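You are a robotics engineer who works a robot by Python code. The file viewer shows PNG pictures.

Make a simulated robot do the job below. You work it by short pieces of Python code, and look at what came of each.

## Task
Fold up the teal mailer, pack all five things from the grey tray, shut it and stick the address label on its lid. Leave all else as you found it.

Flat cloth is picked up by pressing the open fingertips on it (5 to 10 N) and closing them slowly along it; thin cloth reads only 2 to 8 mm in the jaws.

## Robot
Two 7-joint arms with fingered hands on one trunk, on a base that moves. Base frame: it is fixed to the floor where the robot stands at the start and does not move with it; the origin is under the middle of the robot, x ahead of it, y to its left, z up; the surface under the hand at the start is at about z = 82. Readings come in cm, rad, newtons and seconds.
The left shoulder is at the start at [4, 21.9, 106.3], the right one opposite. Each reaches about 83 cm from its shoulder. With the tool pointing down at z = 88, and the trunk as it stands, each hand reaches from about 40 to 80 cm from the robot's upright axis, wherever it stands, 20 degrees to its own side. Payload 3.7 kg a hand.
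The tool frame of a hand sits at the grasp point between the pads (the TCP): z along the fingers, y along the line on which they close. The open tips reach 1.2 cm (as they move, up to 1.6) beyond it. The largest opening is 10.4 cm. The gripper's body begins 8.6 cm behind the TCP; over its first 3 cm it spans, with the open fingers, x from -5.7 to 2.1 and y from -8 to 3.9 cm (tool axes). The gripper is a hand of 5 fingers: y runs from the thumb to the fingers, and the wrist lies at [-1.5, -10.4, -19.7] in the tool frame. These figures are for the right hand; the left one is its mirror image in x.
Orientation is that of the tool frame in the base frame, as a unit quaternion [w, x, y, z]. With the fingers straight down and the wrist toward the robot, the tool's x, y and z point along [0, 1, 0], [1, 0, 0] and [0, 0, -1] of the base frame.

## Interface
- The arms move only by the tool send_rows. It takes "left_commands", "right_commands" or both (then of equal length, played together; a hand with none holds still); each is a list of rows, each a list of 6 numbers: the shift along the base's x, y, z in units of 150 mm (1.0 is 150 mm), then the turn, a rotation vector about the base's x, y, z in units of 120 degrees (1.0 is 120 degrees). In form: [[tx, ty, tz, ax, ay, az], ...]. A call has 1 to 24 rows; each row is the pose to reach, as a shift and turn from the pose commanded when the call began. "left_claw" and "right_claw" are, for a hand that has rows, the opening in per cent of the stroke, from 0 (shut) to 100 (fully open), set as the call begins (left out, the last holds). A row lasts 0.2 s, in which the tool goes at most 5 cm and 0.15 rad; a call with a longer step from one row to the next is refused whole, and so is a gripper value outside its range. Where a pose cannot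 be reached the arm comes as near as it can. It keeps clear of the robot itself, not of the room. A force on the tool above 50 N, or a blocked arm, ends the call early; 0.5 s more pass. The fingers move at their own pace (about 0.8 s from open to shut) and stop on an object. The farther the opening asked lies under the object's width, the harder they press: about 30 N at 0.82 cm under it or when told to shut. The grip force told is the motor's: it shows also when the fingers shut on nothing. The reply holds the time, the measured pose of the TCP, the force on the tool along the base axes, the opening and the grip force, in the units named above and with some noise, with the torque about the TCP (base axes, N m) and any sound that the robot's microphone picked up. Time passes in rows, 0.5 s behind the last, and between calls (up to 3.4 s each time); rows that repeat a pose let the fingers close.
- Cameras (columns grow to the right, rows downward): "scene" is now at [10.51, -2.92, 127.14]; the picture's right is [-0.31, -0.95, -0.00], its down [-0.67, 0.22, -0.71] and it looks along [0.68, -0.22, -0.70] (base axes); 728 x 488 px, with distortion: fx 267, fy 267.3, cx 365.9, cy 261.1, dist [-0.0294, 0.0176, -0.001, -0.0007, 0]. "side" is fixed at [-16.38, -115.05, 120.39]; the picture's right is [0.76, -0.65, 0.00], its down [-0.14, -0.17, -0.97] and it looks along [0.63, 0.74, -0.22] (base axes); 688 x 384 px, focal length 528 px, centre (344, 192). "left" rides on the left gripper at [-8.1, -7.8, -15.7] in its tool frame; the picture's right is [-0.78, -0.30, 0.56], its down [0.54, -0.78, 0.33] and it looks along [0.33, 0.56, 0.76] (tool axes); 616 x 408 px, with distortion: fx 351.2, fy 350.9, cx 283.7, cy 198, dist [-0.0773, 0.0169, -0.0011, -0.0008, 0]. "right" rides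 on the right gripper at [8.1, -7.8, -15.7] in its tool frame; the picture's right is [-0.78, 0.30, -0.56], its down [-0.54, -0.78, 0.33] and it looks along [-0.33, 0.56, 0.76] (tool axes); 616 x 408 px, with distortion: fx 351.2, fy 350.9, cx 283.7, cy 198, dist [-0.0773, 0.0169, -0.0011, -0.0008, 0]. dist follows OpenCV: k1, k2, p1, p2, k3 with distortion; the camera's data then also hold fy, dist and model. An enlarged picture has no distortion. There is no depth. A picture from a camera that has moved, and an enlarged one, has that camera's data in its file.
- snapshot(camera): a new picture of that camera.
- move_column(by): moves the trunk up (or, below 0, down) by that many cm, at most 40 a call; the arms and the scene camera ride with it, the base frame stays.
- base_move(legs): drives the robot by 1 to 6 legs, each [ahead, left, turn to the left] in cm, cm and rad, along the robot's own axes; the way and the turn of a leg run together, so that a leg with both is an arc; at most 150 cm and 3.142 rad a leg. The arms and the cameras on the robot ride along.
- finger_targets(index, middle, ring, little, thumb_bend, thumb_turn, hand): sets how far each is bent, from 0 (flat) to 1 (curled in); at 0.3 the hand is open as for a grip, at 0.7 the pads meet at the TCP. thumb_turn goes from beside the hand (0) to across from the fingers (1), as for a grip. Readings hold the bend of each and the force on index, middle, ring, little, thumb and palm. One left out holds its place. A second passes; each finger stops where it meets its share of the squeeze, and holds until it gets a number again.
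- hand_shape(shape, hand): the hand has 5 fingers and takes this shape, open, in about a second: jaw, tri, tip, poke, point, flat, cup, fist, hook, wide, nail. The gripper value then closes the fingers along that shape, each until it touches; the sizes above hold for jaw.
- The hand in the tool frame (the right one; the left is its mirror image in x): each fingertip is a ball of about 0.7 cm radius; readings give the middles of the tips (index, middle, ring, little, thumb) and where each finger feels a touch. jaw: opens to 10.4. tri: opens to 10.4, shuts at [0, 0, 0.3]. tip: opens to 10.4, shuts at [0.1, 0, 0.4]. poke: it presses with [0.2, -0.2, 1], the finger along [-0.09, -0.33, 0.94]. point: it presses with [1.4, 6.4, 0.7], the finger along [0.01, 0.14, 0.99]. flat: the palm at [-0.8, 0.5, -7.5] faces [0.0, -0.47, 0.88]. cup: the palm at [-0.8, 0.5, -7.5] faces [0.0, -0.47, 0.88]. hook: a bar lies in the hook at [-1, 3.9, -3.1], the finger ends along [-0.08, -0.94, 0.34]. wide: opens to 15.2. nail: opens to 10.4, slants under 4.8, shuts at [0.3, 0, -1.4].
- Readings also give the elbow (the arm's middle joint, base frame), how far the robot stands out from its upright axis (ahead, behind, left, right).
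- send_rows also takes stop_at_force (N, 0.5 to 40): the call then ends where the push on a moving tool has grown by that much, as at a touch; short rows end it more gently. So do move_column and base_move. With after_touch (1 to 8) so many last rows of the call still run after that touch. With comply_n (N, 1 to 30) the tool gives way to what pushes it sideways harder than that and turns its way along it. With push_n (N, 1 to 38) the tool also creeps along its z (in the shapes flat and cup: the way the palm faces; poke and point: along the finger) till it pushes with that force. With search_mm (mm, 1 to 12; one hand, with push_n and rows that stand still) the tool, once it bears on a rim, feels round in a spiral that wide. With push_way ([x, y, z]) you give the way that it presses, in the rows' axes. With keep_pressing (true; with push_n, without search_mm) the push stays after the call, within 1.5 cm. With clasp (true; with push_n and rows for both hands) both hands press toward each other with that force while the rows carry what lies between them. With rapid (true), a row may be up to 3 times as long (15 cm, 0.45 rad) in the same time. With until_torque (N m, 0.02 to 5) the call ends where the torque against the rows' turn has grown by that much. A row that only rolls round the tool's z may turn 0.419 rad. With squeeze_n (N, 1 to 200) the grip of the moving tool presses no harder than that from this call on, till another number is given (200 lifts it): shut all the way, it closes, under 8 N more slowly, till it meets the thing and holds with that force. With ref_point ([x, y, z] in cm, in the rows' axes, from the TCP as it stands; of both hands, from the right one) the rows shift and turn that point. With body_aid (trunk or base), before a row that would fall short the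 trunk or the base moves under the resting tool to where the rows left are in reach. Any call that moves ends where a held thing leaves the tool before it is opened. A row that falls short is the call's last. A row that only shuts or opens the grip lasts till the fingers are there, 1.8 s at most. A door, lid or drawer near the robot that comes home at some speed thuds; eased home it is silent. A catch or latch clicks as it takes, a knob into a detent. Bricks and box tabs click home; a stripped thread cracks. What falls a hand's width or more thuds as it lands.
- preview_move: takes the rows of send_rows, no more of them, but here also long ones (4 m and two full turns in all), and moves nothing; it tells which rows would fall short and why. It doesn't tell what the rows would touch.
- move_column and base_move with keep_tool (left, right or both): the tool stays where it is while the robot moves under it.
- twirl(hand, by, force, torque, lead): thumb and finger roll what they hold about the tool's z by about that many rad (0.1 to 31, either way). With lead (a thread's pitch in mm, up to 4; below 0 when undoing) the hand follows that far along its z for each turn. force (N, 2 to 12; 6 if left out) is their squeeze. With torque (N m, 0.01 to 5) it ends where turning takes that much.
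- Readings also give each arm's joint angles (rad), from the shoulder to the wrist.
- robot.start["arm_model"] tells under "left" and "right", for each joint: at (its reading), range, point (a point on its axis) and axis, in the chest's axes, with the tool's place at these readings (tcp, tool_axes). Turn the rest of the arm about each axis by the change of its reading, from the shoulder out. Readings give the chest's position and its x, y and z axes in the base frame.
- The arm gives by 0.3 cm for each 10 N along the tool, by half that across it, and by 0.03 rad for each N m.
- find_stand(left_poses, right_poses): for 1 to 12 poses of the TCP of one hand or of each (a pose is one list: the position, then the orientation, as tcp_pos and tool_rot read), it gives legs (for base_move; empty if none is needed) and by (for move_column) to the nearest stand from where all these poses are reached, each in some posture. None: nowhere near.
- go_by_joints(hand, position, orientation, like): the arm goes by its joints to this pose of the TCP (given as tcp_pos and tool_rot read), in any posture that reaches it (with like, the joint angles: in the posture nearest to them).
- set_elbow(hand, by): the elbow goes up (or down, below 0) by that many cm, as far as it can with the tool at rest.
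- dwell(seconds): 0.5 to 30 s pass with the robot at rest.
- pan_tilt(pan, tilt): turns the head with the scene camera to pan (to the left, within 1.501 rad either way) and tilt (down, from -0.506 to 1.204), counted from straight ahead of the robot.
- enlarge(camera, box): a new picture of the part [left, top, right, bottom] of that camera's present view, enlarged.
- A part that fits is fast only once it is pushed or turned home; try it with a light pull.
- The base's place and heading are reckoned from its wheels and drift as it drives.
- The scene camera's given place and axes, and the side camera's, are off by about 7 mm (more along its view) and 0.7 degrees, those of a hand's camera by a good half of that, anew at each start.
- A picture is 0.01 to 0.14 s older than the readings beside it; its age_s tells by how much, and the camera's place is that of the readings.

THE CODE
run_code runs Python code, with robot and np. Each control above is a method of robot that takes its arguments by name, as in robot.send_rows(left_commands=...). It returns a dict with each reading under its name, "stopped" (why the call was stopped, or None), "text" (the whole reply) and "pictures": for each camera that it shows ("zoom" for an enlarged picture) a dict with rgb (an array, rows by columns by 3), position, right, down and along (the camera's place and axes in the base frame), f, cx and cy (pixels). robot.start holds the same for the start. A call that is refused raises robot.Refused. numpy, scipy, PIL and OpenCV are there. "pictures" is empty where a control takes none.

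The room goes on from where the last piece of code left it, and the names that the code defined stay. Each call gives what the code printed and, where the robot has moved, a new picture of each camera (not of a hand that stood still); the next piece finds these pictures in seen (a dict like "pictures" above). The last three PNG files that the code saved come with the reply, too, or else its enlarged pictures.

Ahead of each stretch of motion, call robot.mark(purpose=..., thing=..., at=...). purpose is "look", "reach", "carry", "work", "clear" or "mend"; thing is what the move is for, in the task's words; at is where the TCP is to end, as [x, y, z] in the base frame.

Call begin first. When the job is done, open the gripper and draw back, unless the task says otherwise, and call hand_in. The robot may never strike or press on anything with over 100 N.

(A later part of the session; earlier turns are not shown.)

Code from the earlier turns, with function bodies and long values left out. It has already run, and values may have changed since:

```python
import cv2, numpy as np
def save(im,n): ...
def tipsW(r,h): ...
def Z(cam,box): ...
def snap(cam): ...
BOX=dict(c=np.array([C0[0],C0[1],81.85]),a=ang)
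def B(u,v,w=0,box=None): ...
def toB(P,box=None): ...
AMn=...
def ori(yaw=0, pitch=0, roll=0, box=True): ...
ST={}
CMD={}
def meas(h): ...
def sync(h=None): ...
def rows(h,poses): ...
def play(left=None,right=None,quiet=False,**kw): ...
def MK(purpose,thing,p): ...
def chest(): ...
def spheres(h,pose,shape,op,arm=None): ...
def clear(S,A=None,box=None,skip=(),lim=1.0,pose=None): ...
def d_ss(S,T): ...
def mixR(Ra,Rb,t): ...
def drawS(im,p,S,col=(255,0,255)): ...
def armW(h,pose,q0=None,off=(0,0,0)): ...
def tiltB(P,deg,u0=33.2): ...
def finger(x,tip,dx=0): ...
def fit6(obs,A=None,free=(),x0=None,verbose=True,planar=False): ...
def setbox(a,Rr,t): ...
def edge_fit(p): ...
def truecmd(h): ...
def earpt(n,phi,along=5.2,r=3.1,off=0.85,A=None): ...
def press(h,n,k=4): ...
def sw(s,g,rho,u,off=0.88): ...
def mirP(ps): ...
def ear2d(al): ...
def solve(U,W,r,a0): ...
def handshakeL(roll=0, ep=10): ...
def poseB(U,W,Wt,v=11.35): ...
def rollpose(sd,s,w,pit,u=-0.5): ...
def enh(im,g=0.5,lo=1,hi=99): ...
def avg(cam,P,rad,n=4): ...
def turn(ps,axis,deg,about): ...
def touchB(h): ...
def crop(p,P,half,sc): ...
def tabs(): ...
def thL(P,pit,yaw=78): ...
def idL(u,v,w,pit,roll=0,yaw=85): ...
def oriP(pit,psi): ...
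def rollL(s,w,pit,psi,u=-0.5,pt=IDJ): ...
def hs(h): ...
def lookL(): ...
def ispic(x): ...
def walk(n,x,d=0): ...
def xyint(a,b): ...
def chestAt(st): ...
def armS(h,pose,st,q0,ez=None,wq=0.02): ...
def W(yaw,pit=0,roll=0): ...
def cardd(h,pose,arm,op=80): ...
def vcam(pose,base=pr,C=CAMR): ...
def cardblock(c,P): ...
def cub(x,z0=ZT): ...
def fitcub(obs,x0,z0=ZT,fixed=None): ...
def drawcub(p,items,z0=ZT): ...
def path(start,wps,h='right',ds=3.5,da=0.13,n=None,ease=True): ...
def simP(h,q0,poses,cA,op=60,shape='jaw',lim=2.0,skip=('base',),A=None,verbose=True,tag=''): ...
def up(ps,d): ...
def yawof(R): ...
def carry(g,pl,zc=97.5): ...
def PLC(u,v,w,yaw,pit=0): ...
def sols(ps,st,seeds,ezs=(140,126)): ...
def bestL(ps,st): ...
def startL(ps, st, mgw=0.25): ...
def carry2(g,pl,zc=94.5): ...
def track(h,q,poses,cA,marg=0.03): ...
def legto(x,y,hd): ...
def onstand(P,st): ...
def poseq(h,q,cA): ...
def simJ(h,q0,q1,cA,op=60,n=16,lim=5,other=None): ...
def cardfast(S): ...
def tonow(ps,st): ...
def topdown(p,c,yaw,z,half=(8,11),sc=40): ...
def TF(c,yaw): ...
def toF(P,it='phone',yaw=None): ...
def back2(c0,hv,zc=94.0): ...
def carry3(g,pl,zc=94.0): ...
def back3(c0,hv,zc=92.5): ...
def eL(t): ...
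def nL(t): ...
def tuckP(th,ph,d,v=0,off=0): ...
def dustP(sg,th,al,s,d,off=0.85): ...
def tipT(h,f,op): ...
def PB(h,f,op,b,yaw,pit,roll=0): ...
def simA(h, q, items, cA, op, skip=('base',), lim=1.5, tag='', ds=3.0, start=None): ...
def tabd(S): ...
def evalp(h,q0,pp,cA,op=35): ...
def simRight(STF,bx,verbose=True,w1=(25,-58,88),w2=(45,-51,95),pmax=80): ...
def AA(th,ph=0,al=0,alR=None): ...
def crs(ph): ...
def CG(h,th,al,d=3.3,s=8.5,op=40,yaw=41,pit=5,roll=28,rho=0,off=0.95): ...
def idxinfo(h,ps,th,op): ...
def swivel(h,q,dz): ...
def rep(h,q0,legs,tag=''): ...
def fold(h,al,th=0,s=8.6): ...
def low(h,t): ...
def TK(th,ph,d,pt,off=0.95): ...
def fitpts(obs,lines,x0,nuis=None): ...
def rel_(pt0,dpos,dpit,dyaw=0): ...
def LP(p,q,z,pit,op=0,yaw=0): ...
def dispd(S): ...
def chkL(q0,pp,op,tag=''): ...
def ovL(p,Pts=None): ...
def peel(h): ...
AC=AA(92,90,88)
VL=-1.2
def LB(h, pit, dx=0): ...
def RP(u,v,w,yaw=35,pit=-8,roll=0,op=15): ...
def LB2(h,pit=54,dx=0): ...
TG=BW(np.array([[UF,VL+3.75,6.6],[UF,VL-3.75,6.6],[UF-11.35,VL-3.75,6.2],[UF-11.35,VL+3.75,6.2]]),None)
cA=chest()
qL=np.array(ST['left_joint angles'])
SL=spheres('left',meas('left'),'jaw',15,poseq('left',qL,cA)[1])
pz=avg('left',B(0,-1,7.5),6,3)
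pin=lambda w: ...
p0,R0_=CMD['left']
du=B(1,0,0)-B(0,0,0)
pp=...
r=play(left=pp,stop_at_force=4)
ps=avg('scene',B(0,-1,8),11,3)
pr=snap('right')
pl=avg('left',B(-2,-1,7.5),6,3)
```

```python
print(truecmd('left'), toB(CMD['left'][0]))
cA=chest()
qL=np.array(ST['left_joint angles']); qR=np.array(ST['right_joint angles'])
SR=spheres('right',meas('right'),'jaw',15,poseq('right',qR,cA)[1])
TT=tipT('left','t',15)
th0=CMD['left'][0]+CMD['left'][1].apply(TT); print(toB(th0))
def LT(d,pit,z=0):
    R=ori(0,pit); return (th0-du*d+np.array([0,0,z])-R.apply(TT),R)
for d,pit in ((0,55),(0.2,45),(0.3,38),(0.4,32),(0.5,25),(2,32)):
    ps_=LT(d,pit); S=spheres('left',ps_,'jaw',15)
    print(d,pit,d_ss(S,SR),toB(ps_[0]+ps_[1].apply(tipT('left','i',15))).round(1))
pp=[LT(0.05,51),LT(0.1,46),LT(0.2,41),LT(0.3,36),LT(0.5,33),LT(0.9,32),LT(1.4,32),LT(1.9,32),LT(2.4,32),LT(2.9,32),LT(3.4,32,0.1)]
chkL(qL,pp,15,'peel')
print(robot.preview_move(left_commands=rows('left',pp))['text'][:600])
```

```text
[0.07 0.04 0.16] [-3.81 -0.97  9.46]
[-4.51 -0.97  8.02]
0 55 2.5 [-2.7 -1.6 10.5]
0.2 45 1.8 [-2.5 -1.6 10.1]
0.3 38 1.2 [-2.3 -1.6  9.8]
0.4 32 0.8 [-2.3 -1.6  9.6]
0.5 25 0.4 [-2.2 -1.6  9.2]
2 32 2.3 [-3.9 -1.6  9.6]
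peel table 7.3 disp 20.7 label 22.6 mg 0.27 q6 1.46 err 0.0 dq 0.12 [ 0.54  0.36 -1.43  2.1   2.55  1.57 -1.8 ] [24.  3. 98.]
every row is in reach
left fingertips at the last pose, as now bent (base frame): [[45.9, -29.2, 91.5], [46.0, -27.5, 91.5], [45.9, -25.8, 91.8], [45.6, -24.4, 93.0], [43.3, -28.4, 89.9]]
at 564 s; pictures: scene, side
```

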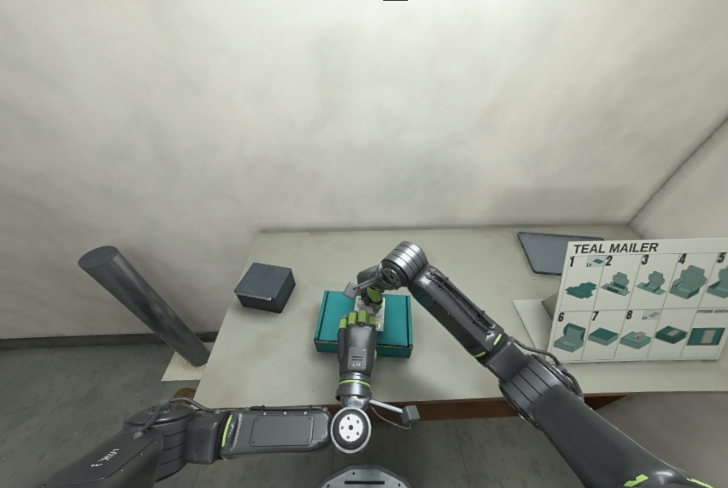

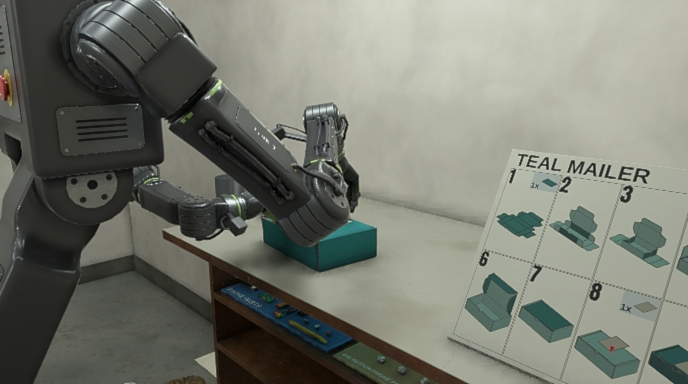

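```python
pp=[LT(0.05,51),LT(0.12,46),LT(0.22,41),LT(0.35,37),LT(0.55,34.5),LT(0.9,34),LT(1.4,34),LT(1.9,34),LT(2.4,34),LT(2.9,34),LT(3.4,34,0.1)]
MK('mend','address label',pp[-1][0])
r=play(left=pp,stop_at_force=8)
print(r['right_ft_force'],r['right_finger forces'])
print([toB(t).round(2) for t in tipsW(ST,'left')])
ps=avg('scene',B(0,-1,8),11,3); pr=snap('right'); pl=avg('left',B(-3,-1,7.5),6,3)
save(ovL(ps,TG),'a.png'); save(ovL(pr,TG),'b.png'); save(enh(pl['rgb'],0.6),'c.png')
```

```text
t 566.7 stopped: None
  left B [-6.77 -0.92  9.37] err [-0.03  0.05  0.16] rot 0.002 F [-0.1, -0.7, -0.1] T [-0.03, 0.02, -0.02] w 1.49 ff [0.1, 0.0, 0.1, 0.0, 0.1, 0.0]
  > right_still pressing with: 9
  > right_touch: [[0.71, 1.59, 1.18], -, -, -, -]
  > left joints allow a turn about the tool's z of: [0.698, -1.222]
[1.1, -0.7, 9.0] [8.8, 0.0, 0.1, 0.0, 0.0, 0.0]
[array([-5.32, -1.5 ,  9.85]), array([-5.28,  0.2 ,  9.86]), array([-5.53,  1.95, 10.25]), array([-6.02,  3.28, 11.44]), array([-7.84, -0.96,  8.32])]
at 567 s; pictures: scene, left, side, a.png, b.png, c.png
```

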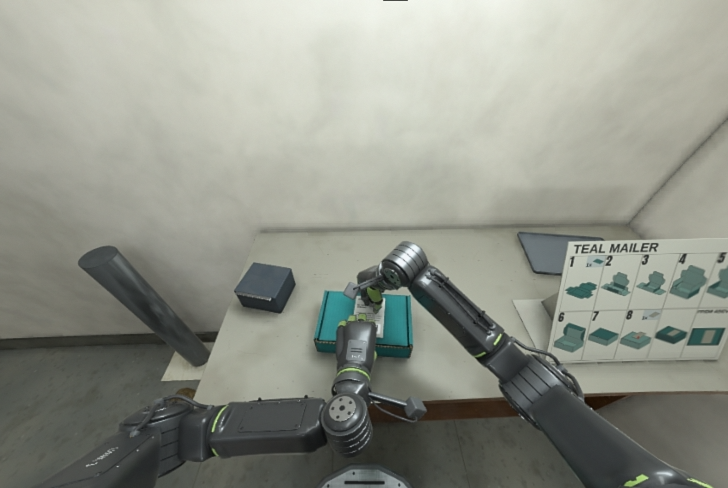

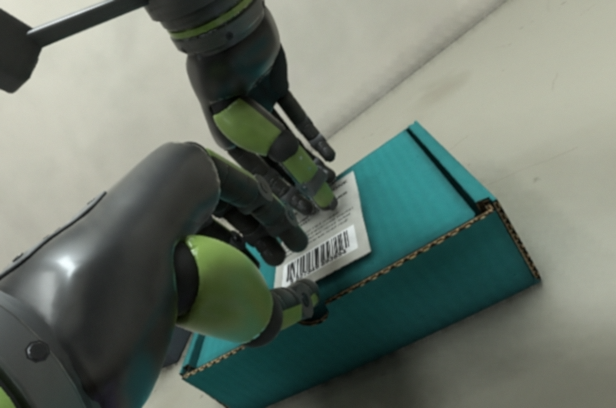

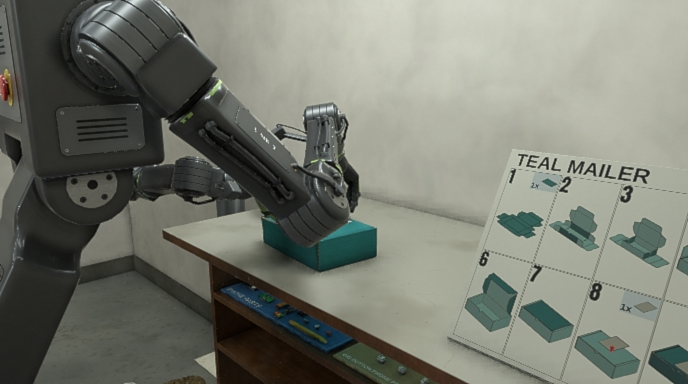

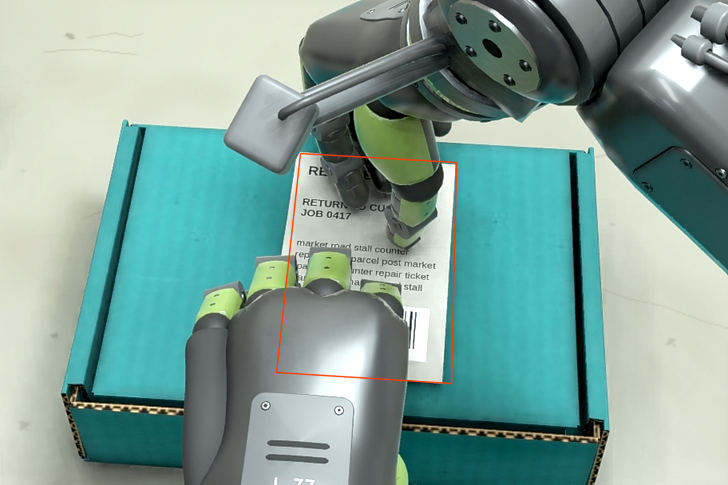

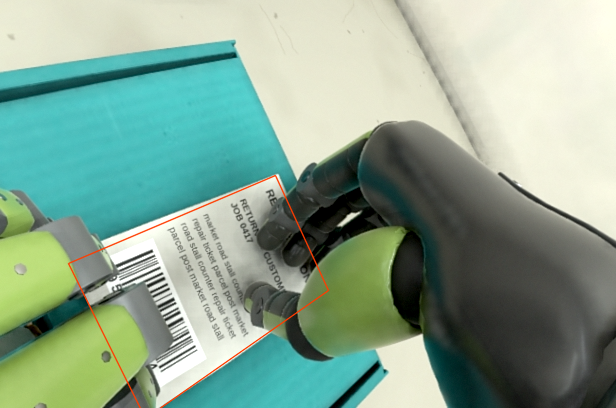

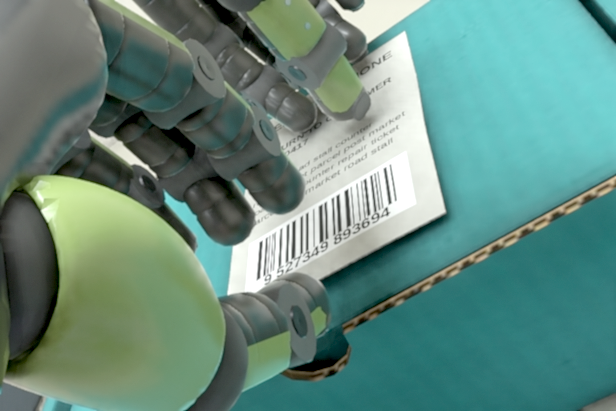

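```python
print(truecmd('left')); sync('right'); print(toB(CMD['right'][0]))
cA=chest()
qL=np.array(ST['left_joint angles']); qR=np.array(ST['right_joint angles'])
Lend=(B(-13.5,10,15),ori(-12,45))
ppL=path(CMD['left'],[(B(-10,1.5,11.5),ori(-3,37)),Lend],'left',ds=3.5)
qLe=chkL(qL,ppL,100,'out')
SLe=spheres('left',Lend,'jaw',100,poseq('left',qLe,cA)[1])
mid=lambda w: RP(0.2,VL+0.3,w); nr=lambda w: RP(-3.6,VL+0.3,w)
for nm,p in(('mid',mid(7.3)),('near',nr(7.1))):
    q=track('right',qR,[p],cA)[-1]; print(nm,d_ss(spheres('right',p,'jaw',15,poseq('right',q,cA)[1]),SLe),q.round(2))
# what the left camera would see from there
c=Lend[0]+Lend[1].apply([-8.1,-7.8,-15.7]); ax=[Lend[1].apply(a) for a in([-0.78,-0.30,0.56],[0.54,-0.78,0.33],[0.33,0.56,0.76])]
d=TG-c; print(toB(c),np.c_[283.7+351*d@ax[0]/(d@ax[2]),198+351*d@ax[1]/(d@ax[2])].round(0), len(ppL))
```

```text
[ 0.03 -0.05 -0.15]
[ 2.65 -1.74  8.02]
out table 5.6 disp 19.6 label 19.6 mg 0.03 q6 1.25 err 0.6 dq 0.15 [ 0.45  0.98 -1.54  2.48  2.17  1.25 -1.56] [ 17.  19. 106.]
mid 6.5 [ 0.65  0.26 -0.81  1.78  0.5  -1.53  0.37]
near 6.1 [ 0.58  0.29 -0.84  1.91  0.46 -1.58  0.43]
[-31.44   5.53  20.59] [[389. 214.]
 [449. 173.]
 [519. 196.]
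 [433. 254.]] 6
at 567 s; pictures: scene, side
```

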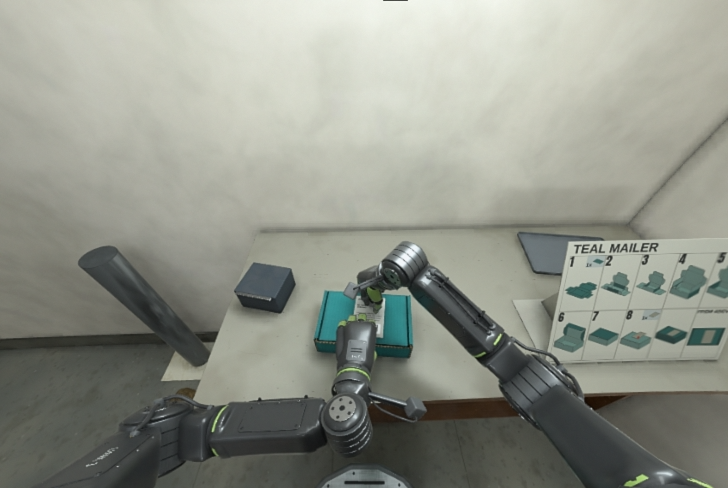

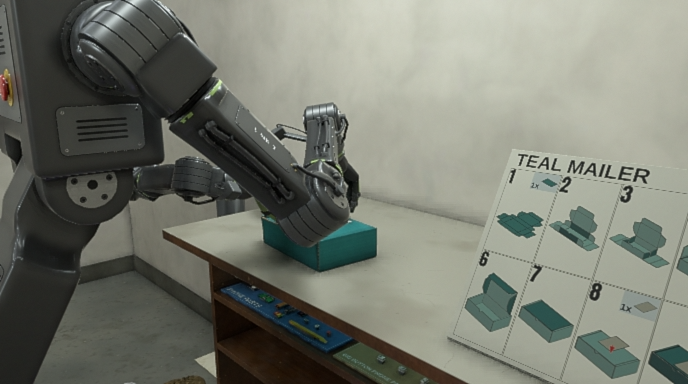

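```python
print(truecmd('right'), toB(CMD['right'][0]), toB(CMD['right'][0]+CMD['right'][1].apply(tipT('right','i',15))))
for b,yw,pt in (((-9,15,16),-25,45),((-9,16,17),-15,40),((-8,18,17),-30,45),((-10,14,14),-20,50),((-8,17,16),-20,50)):
    Lend=(B(*b),ori(yw,pt))
    ppL=path(CMD['left'],[(B(-9.2,2.5,11.8),ori(-4,37)),Lend],'left',ds=3.5)
    qLe=chkL(qL,ppL,100,str(b))
    SLe=spheres('left',Lend,'jaw',100,poseq('left',qLe,cA)[1])
    p=nr(7.1); q=track('right',qR,[p],cA)[-1]
    c=Lend[0]+Lend[1].apply([-8.1,-7.8,-15.7]); ax=[Lend[1].apply(a) for a in([-0.78,-0.30,0.56],[0.54,-0.78,0.33],[0.33,0.56,0.76])]
    d=TG-c; print('   ',d_ss(spheres('right',p,'jaw',15,poseq('right',q,cA)[1]),SLe),clear(SLe,AC,BOX,lim=6),toB(c).round(0),np.c_[283.7+351*d@ax[0]/(d@ax[2]),198+351*d@ax[1]/(d@ax[2])].round(0).tolist(), len(ppL))
```

```text
[-0.18 -0.03 -0.46] [ 2.47 -1.78  7.56] [ 3.29 -0.48  7.01]
(-9, 15, 16) table 5.7 disp 15.7 label 15.6 mg 0.09 q6 0.70 err 0.0 dq 0.21 [ 0.61  1.3  -1.43  2.38  2.19  0.7  -1.22] [ 14.  24. 115.]
    11.0 {'card': 55.9, 'table': 10.8} [-27.  15.  22.] [[411.0, 219.0], [465.0, 174.0], [571.0, 178.0], [497.0, 242.0]] 7
(-9, 16, 17) table 5.8 disp 15.4 label 15.6 mg 0.03 q6 0.92 err 0.3 dq 0.18 [ 0.57  1.26 -1.33  2.48  2.52  0.92 -1.5 ] [ 15.  24. 114.]
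    11.2 {'card': 57.4, 'table': 12.2} [-27.  12.  24.] [[446.0, 193.0], [509.0, 145.0], [632.0, 164.0], [536.0, 234.0]] 7
(-8, 18, 17) table 5.8 disp 15.1 label 13.3 mg 0.10 q6 0.48 err 0.0 dq 0.27 [ 0.61  1.42 -1.34  2.31  1.98  0.48 -0.91] [ 12.  25. 118.]
    13.7 {'card': 58.5, 'table': 11.8} [-26.  19.  23.] [[427.0, 216.0], [475.0, 172.0], [589.0, 166.0], [527.0, 229.0]] 8
(-10, 14, 14) table 5.8 disp 15.4 label 15.5 mg 0.14 q6 0.92 err 0.0 dq 0.22 [ 0.53  1.19 -1.52  2.34  1.98  0.92 -1.18] [ 15.  23. 112.]
    10.4 {'card': 55.5, 'table': 8.5} [-29.  12.  18.] [[413.0, 217.0], [473.0, 173.0], [572.0, 174.0], [484.0, 238.0]] 6
(-8, 17, 16) table 5.8 disp 14.7 label 13.7 mg 0.13 q6 0.82 err 0.0 dq 0.21 [ 0.56  1.29 -1.44  2.33  2.02  0.82 -1.09] [ 14.  24. 115.]
    13.0 {'card': 58.3, 'table': 10.5} [-27.  15.  20.] [[459.0, 217.0], [522.0, 171.0], [653.0, 171.0], [559.0, 241.0]] 7
at 567 s; pictures: scene, side
```

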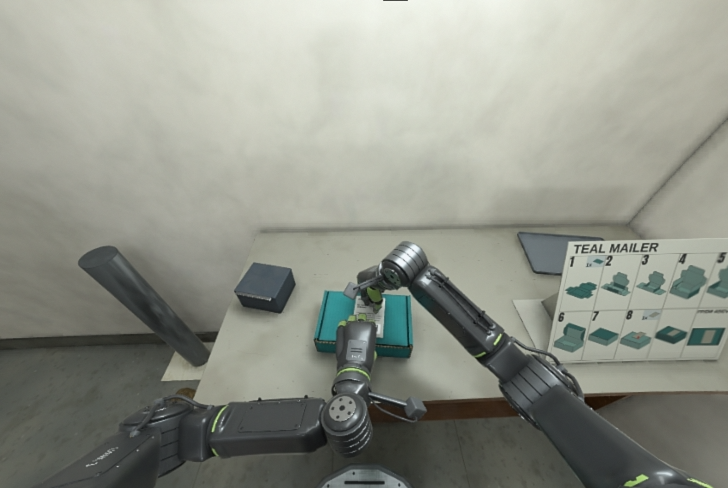

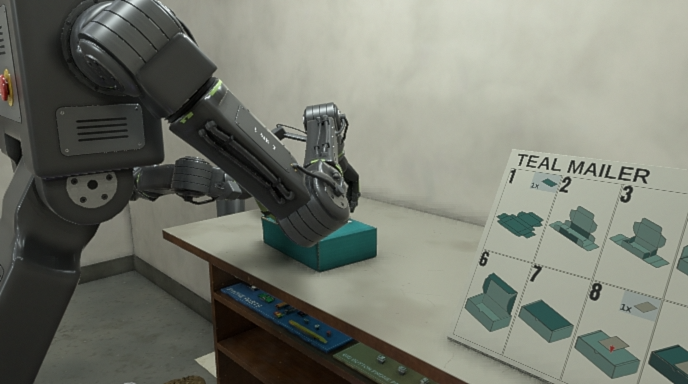

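```python
Lend=(B(-10,14,15),ori(-20,50))
ppL=path(CMD['left'],[(B(-9.4,2.2,11.6),ori(-4,37)),Lend],'left',ds=3.5,n=7)
cR=CMD['right']
ppR=[cR,pin(7.7),RP(3.0,VL+0.65,8.5),RP(2.0,VL+0.5,8.9),RP(0.9,VL+0.35,8.7),mid(8.1),mid(7.6)]
MK('work','address label',mid(7.2)[0])
r=play(left=ppL,right=ppR,left_claw=100)
if not r['stopped']:
    r=play(right=[mid(7.6)]*6,push_n=12,push_way=[0,0,-1])
print([toB(t).round(2) for t in tipsW(ST,'right')])
ps=avg('scene',B(0,-1,8),11,3); pr=snap('right'); pl=avg('left',B(-1,-1,7),7,3)
save(ovL(ps,TG),'a.png'); save(ovL(pr,TG),'b.png'); save(enh(pl['rgb'],0.6),'c.png')
```

```text
t 569.2 stopped: None
  left B [-9.94 14.12 14.86] err [ 0.06  0.12 -0.14] rot 0.002 F [-0.1, -0.3, -0.1] T [0.0, 0.02, 0.02] w 9.69 ff [0.0, 0.0, 0.0, 0.0, 0.0, 0.1]
  right B [-0.58 -2.18  8.14] err [ 0.04  0.02 -0.01] rot 0.015 F [-0.3, 0.2, 0.3] T [-0.02, -0.01, 0.0] w 1.55 ff [0.0, 0.0, 0.0, 0.0, 0.0, 0.1]
  > left joints allow a turn about the tool's z of: [1.047, -2.269]
  > right joints allow a turn about the tool's z of: [1.047, -2.443]
t 571.1 stopped: None
  right B [-0.49 -2.15  7.91] err [ 0.12  0.06 -0.24] rot 0.011 F [-0.2, 0.8, 11.9] T [0.09, -0.12, 0.01] w 1.45 ff [6.8, 6.3, 0.1, 0.0, 0.0, 0.1]
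  > left_mean force: [-0.22, -0.13, 0.01]
  > right_mean force: [1.2, 0.73, 9.39]
  > right_touch: [[0.8, 1.26, 1.07], [-0.85, 1.16, 1.02], -, -, -]
  > right joints allow a turn about the tool's z of: [1.047, -2.269]
[array([ 0.11, -1.02,  7.4 ]), array([ 1.16, -2.29,  7.3 ]), array([ 2.23, -3.57,  7.75]), array([ 3.56, -4.45,  8.84]), array([-1.83, -3.09,  7.86])]
at 575 s; pictures: scene, right, left, side, a.png, b.png, c.png
```

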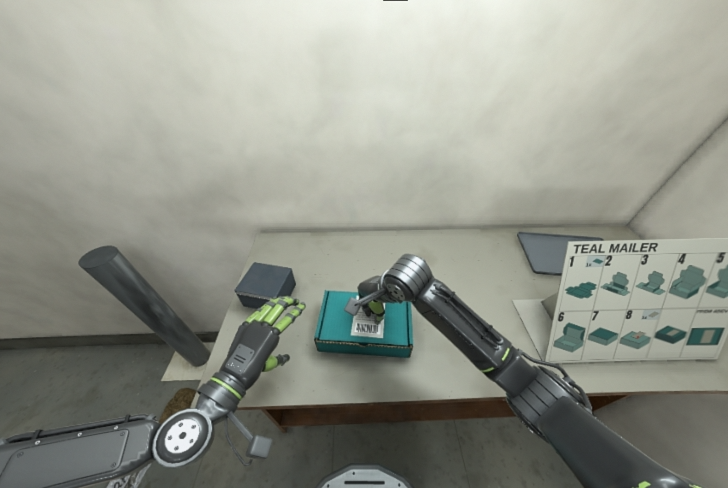

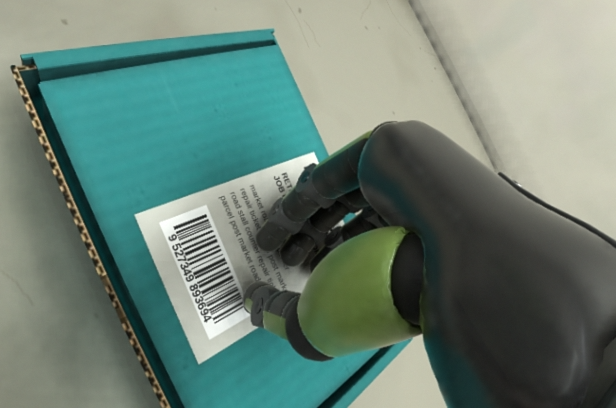

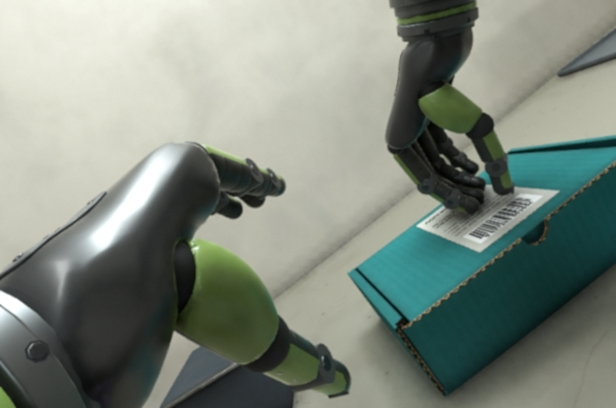

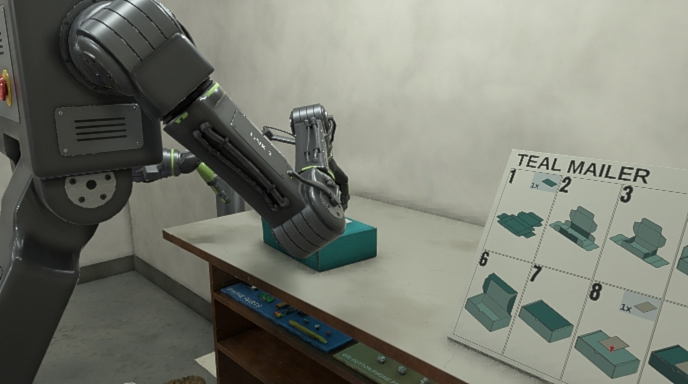

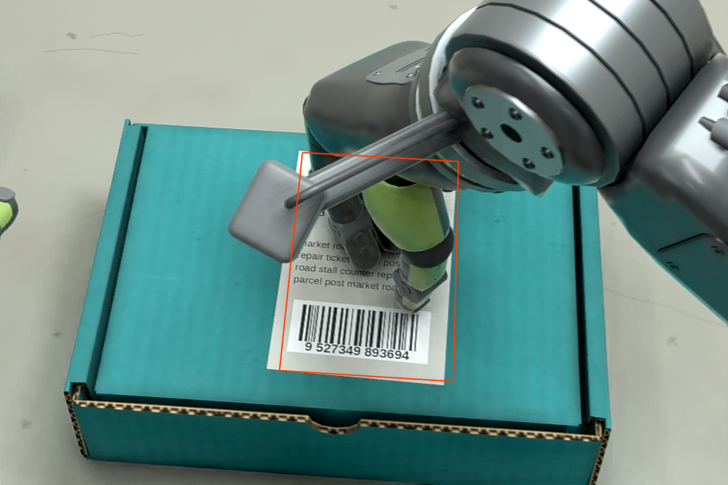

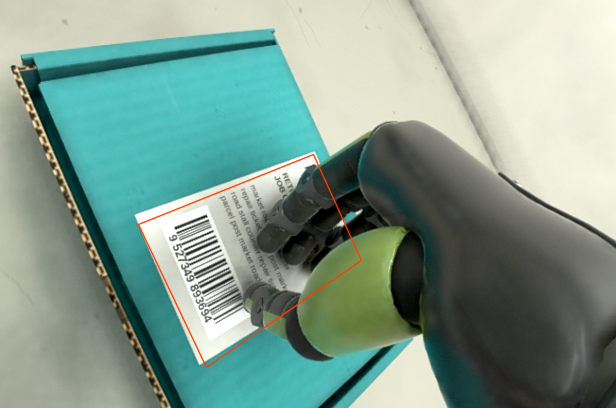

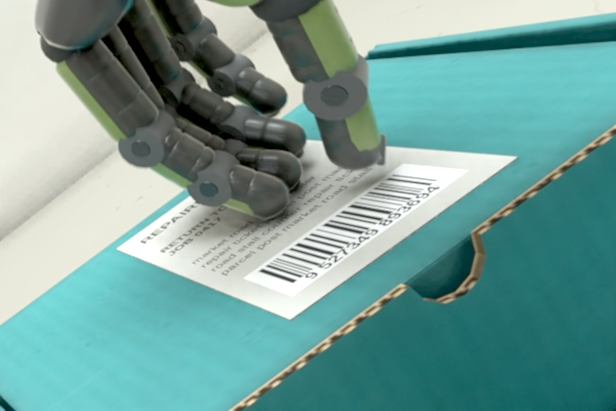

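```python
print(truecmd('right'))
nr=lambda w: RP(-3.9,VL+0.8,w)
ppR=[mid(7.7),RP(-0.2,VL+0.35,8.4),RP(-1.5,VL+0.5,8.8),RP(-3.0,VL+0.7,8.5),nr(7.9),nr(7.4)]
MK('work','address label',nr(7.1)[0])
r=play(right=ppR)
if not r['stopped']:
    r=play(right=[nr(7.4)]*6,push_n=12,push_way=[0,0,-1])
print([toB(t).round(2) for t in tipsW(ST,'right')])
ps=avg('scene',B(0,-1,8),11,3); pr=snap('right'); pl=avg('left',B(-1,-1,7),7,3)
save(ovL(ps,TG),'a.png'); save(ovL(pr,TG),'b.png'); save(enh(pl['rgb'],0.6),'c.png')
```

```text
[-0.1  -0.06 -0.86]
t 578.9 stopped: None
  right B [-4.8  -1.85  8.01] err [-0.08 -0.15  0.06] rot 0.017 F [0.6, 0.5, -0.7] T [0.02, 0.0, -0.01] w 1.57 ff [0.0, 0.0, 0.0, 0.0, 0.0, 0.1]
  > right joints allow a turn about the tool's z of: [0.873, -3.491]
t 580.8 stopped: None
  right B [-4.78 -1.73  7.85] err [-0.07 -0.03 -0.1 ] rot 0.007 F [0.4, -1.5, 14.0] T [0.07, -0.11, -0.01] w 1.48 ff [8.3, 5.5, 0.0, 0.0, 0.0, 0.0]
  > left_mean force: [-0.08, 0.34, -0.01]
  > right_mean force: [1.16, 0.17, 9.76]
  > right_touch: [[0.83, 1.36, 1.01], [-1.04, 1.22, 1.11], -, -, -]
  > right joints allow a turn about the tool's z of: [0.873, -3.491]
[array([-4.13, -0.57,  7.4 ]), array([-2.98, -1.86,  7.23]), array([-2.08, -3.19,  7.69]), array([-0.76, -4.09,  8.77]), array([-6.13, -2.65,  7.81])]
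at 585 s; pictures: scene, right, side, a.png, b.png, c.png
```

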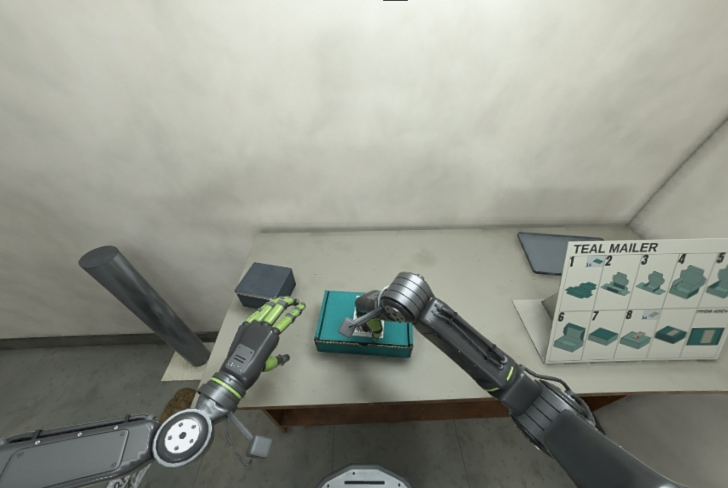

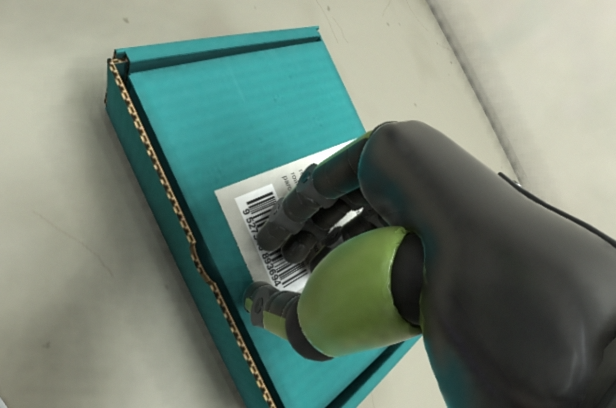

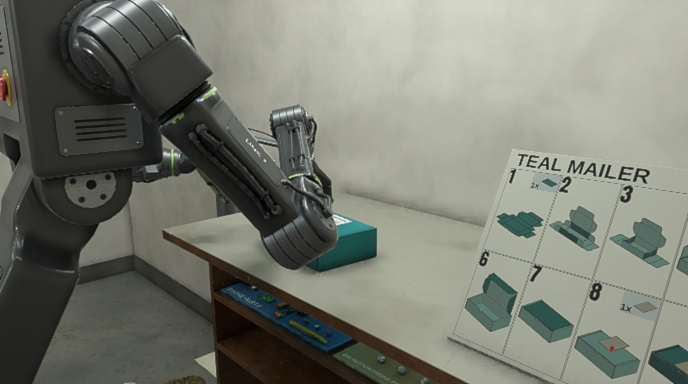

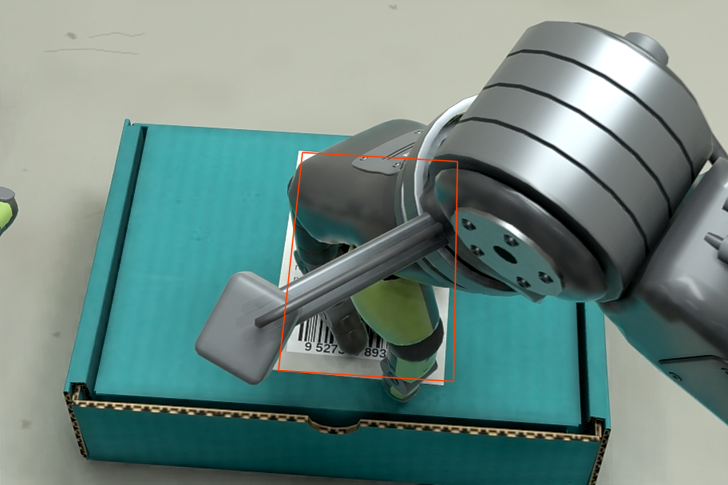

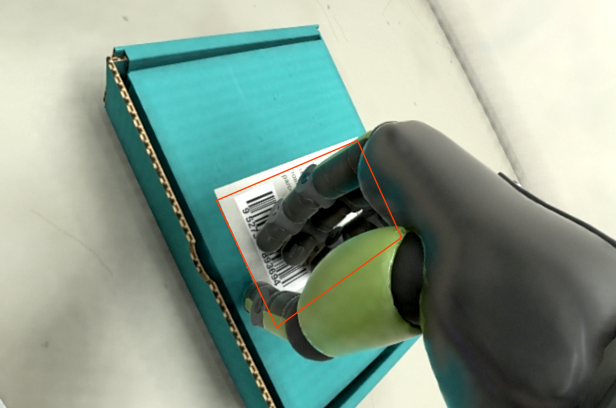

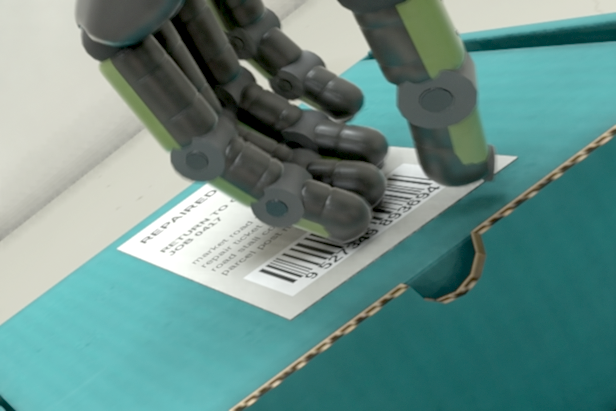

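```python
print(truecmd('right'))
cA=chest(); qR=np.array(ST['right_joint angles']); lo,hi=AMn['right']['rg'].T
p0,R0_=CMD['right']
upp=[(p0+np.array([0,0,z]),R0_) for z in (0.8,2.0,3.6)]
for b,yw,pt in (((-5,-15,19),35,10),((-6,-14,18),30,20),((-4,-16,19),30,15),((-5,-15,18),35,0)):
    Rend=(B(*b),ori(yw,pt))
    pp=path(upp[-1],[(B(-4.8,-5,14),ori(35,-4)),Rend],'right',ds=3.5)
    Q=track('right',qR,upp+pp,cA); o=[]
    for ps_,q in zip(pp,Q[3:]):
        S=spheres('right',ps_,'jaw',100,poseq('right',q,cA)[1]); c=clear(S,AC,BOX,lim=2); o.append((c['card'],c['table'],np.minimum(q-lo,hi-q).min(),len(c)-2))
    print(b,np.array(o).min(0).round(2),np.array(o)[:,3],Q[-1].round(2),poseq('right',Q[-1],cA)[1][3].round(0),len(pp))
print(ST['right_elbow'])
```

```text
[-0.04 -0.19 -0.91]
(-5, -15, 19) [17.8  10.2   0.15  0.  ] [0. 0. 0. 0. 0. 0.] [ 0.4   0.71 -0.37  2.36  0.76 -1.44  0.34] [ 19. -70. 102.] 6
(-6, -14, 18) [17.9  10.2   0.04  0.  ] [0. 0. 0. 0. 0. 0.] [ 0.2   0.75 -0.4   2.47  0.48 -1.22  0.47] [ 14. -70. 101.] 6
(-4, -16, 19) [17.8  10.3   0.12  0.  ] [0. 0. 0. 0. 0. 0.] [ 0.31  0.74 -0.34  2.39  0.65 -1.33  0.4 ] [ 17. -70. 102.] 6
(-5, -15, 18) [17.7  10.1   0.24  0.  ] [0. 0. 0. 0. 0. 0.] [ 0.52  0.64 -0.44  2.27  0.8  -1.64  0.34] [ 22. -68. 102.] 6
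[25.88, -57.32, 98.52]
at 587 s; pictures: scene, side
```

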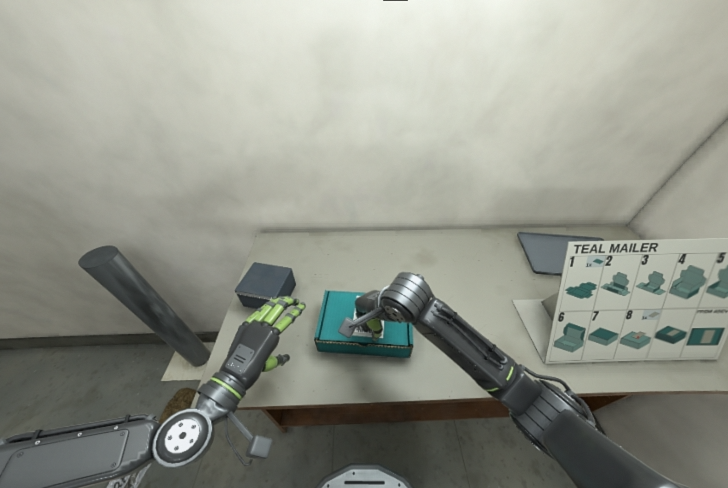

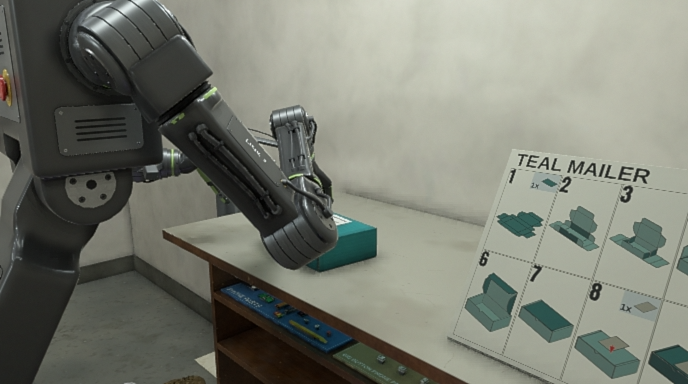

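```python
Rend=(B(-4,-16,20),ori(35,0))
MK('clear','address label',Rend[0])
r=play(right=upp)
if not r['stopped']:
    r=play(right=path(CMD['right'],[(B(-4.6,-5,14.5),ori(35,-5)),Rend],'right',ds=3.5),right_claw=100)
ps=avg('scene',B(0,0,6),11,4); pl=avg('left',B(-1,0,5),11,4); pd=avg('side',B(0,0,4),11,4)
save(ps['rgb'],'a.png'); save(enh(pl['rgb'],0.7),'b.png'); save(enh(pd['rgb'],0.7),'c.png')
```

```text
t 588.7 stopped: None
  right B [-4.97 -1.88 10.63] err [-0.16  0.03  0.09] rot 0.014 F [-0.3, -1.1, -0.9] T [0.02, -0.01, 0.0] w 1.65 ff [0.1, 0.1, 0.1, 0.1, 0.0, 0.1]
  > right joints allow a turn about the tool's z of: [0.698, -3.491]
t 590.6 stopped: None
  right B [ -4.11 -16.12  20.23] err [-0.11 -0.12  0.23] rot 0.014 F [0.8, -0.5, 0.3] T [-0.02, -0.02, 0.02] w 10.2 ff [0.0, 0.1, 0.0, 0.0, 0.0, 0.0]
  > right joints allow a turn about the tool's z of: [2.094, -3.665]
at 598 s; pictures: scene, right, side, a.png, b.png, c.png
```

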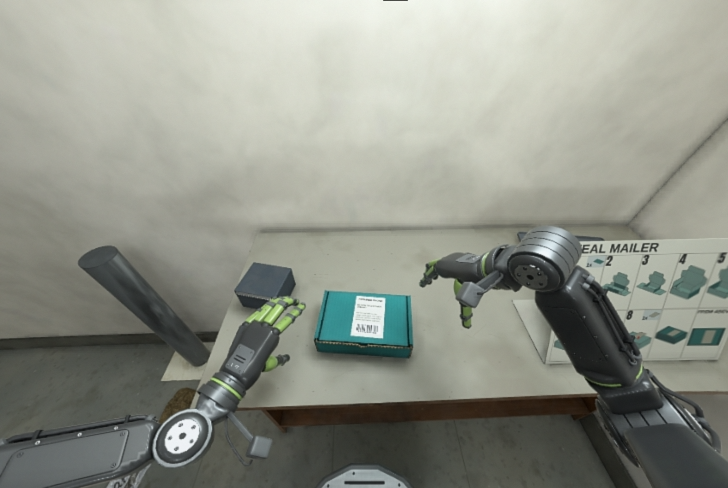

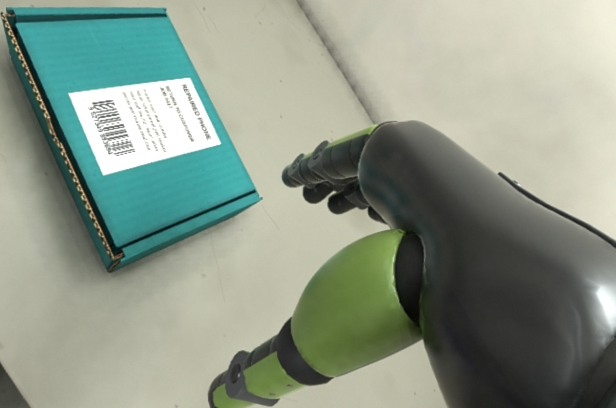

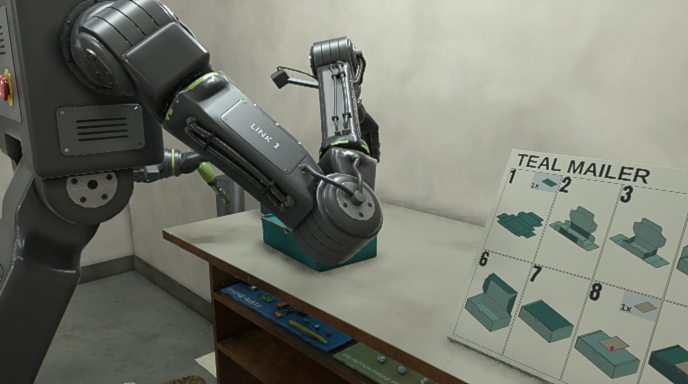

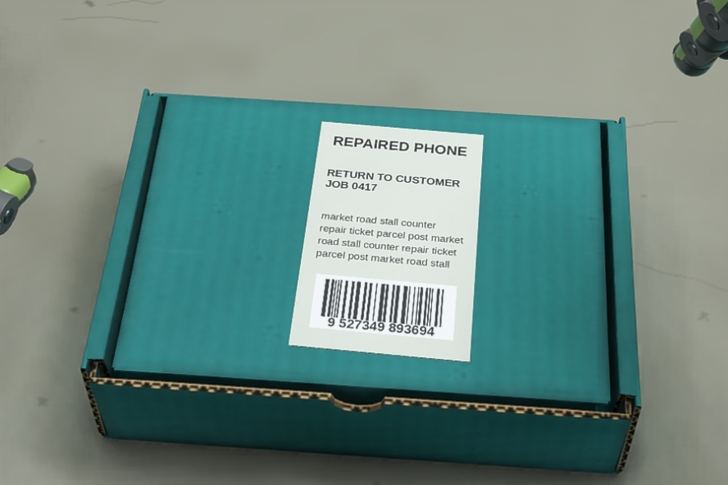

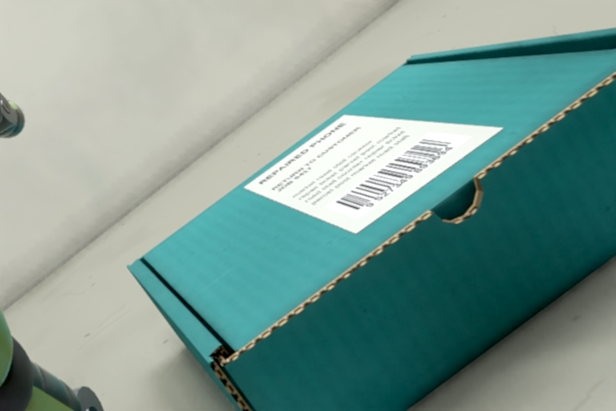

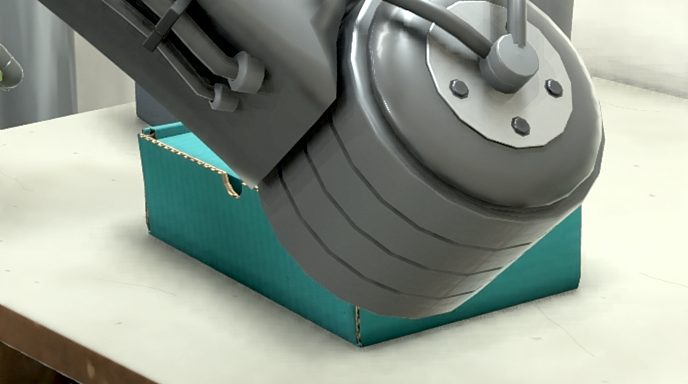

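```python
pr=avg('right',B(0,-1,6.5),9,4); save(enh(pr['rgb'],0.8),'a.png')
pc=Z('side',[440,140,688,384]); 
ps=snap('scene')
from PIL import Image
s0=robot.start['pictures']['scene']['rgb']
save(np.vstack([s0,ps['rgb']]),'b.png')
save(np.vstack([robot.start['pictures']['side']['rgb'],snap('side')['rgb']]),'c.png')
print(robot.start['pictures']['scene']['position'],ps['position'])
```

```text
[ 10.51  -2.92 127.14] [ 14.67 -27.97 145.47]
at 603 s; pictures: a.png, b.png, c.png
```

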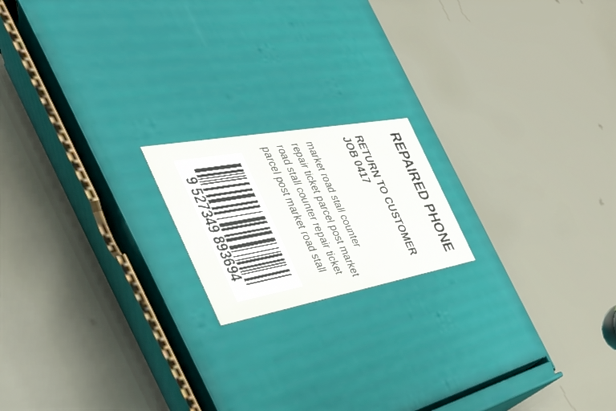

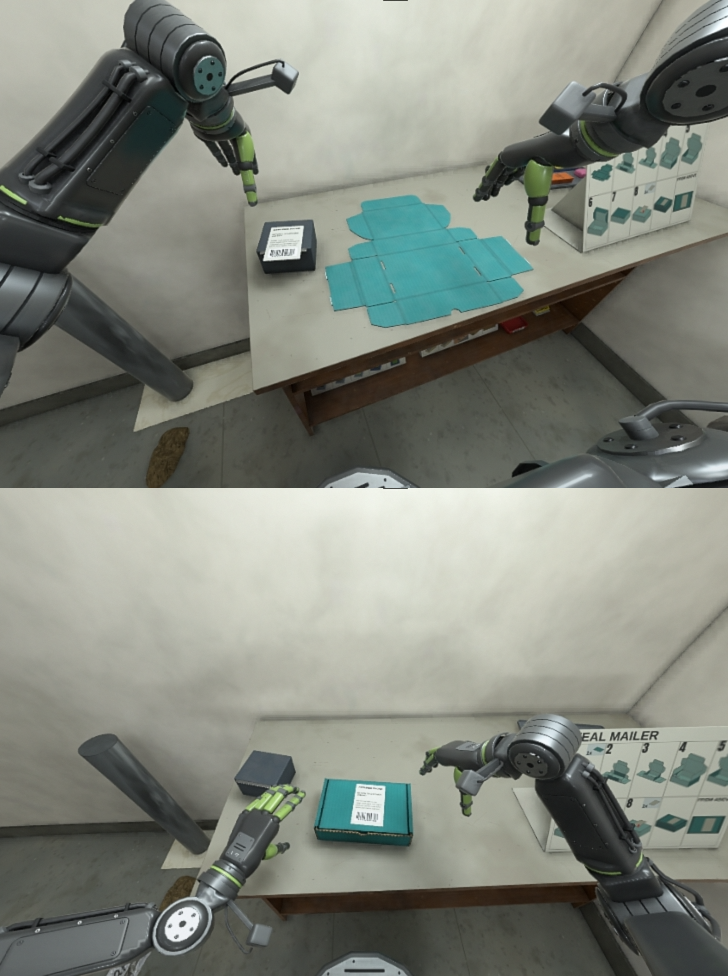

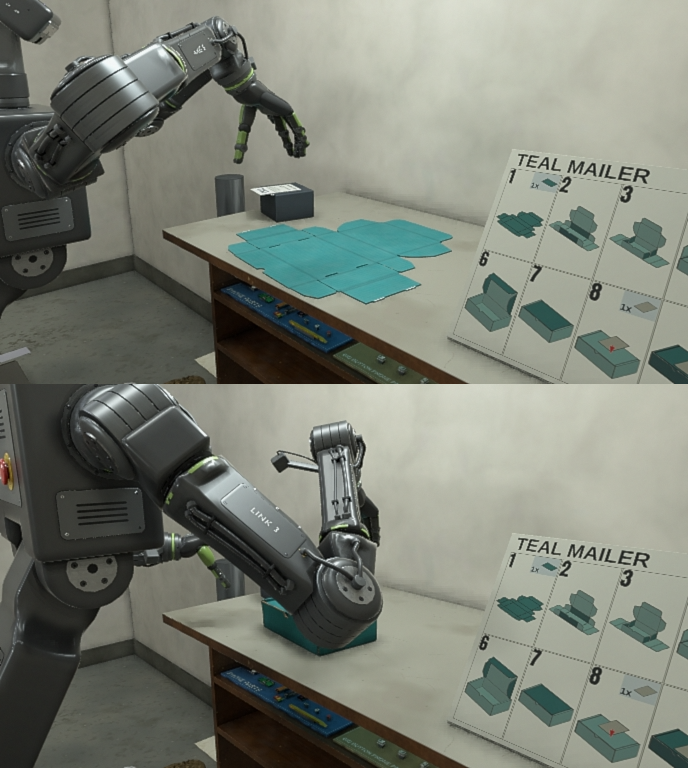

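Request:
hand_in()

```text
Handed in.
```

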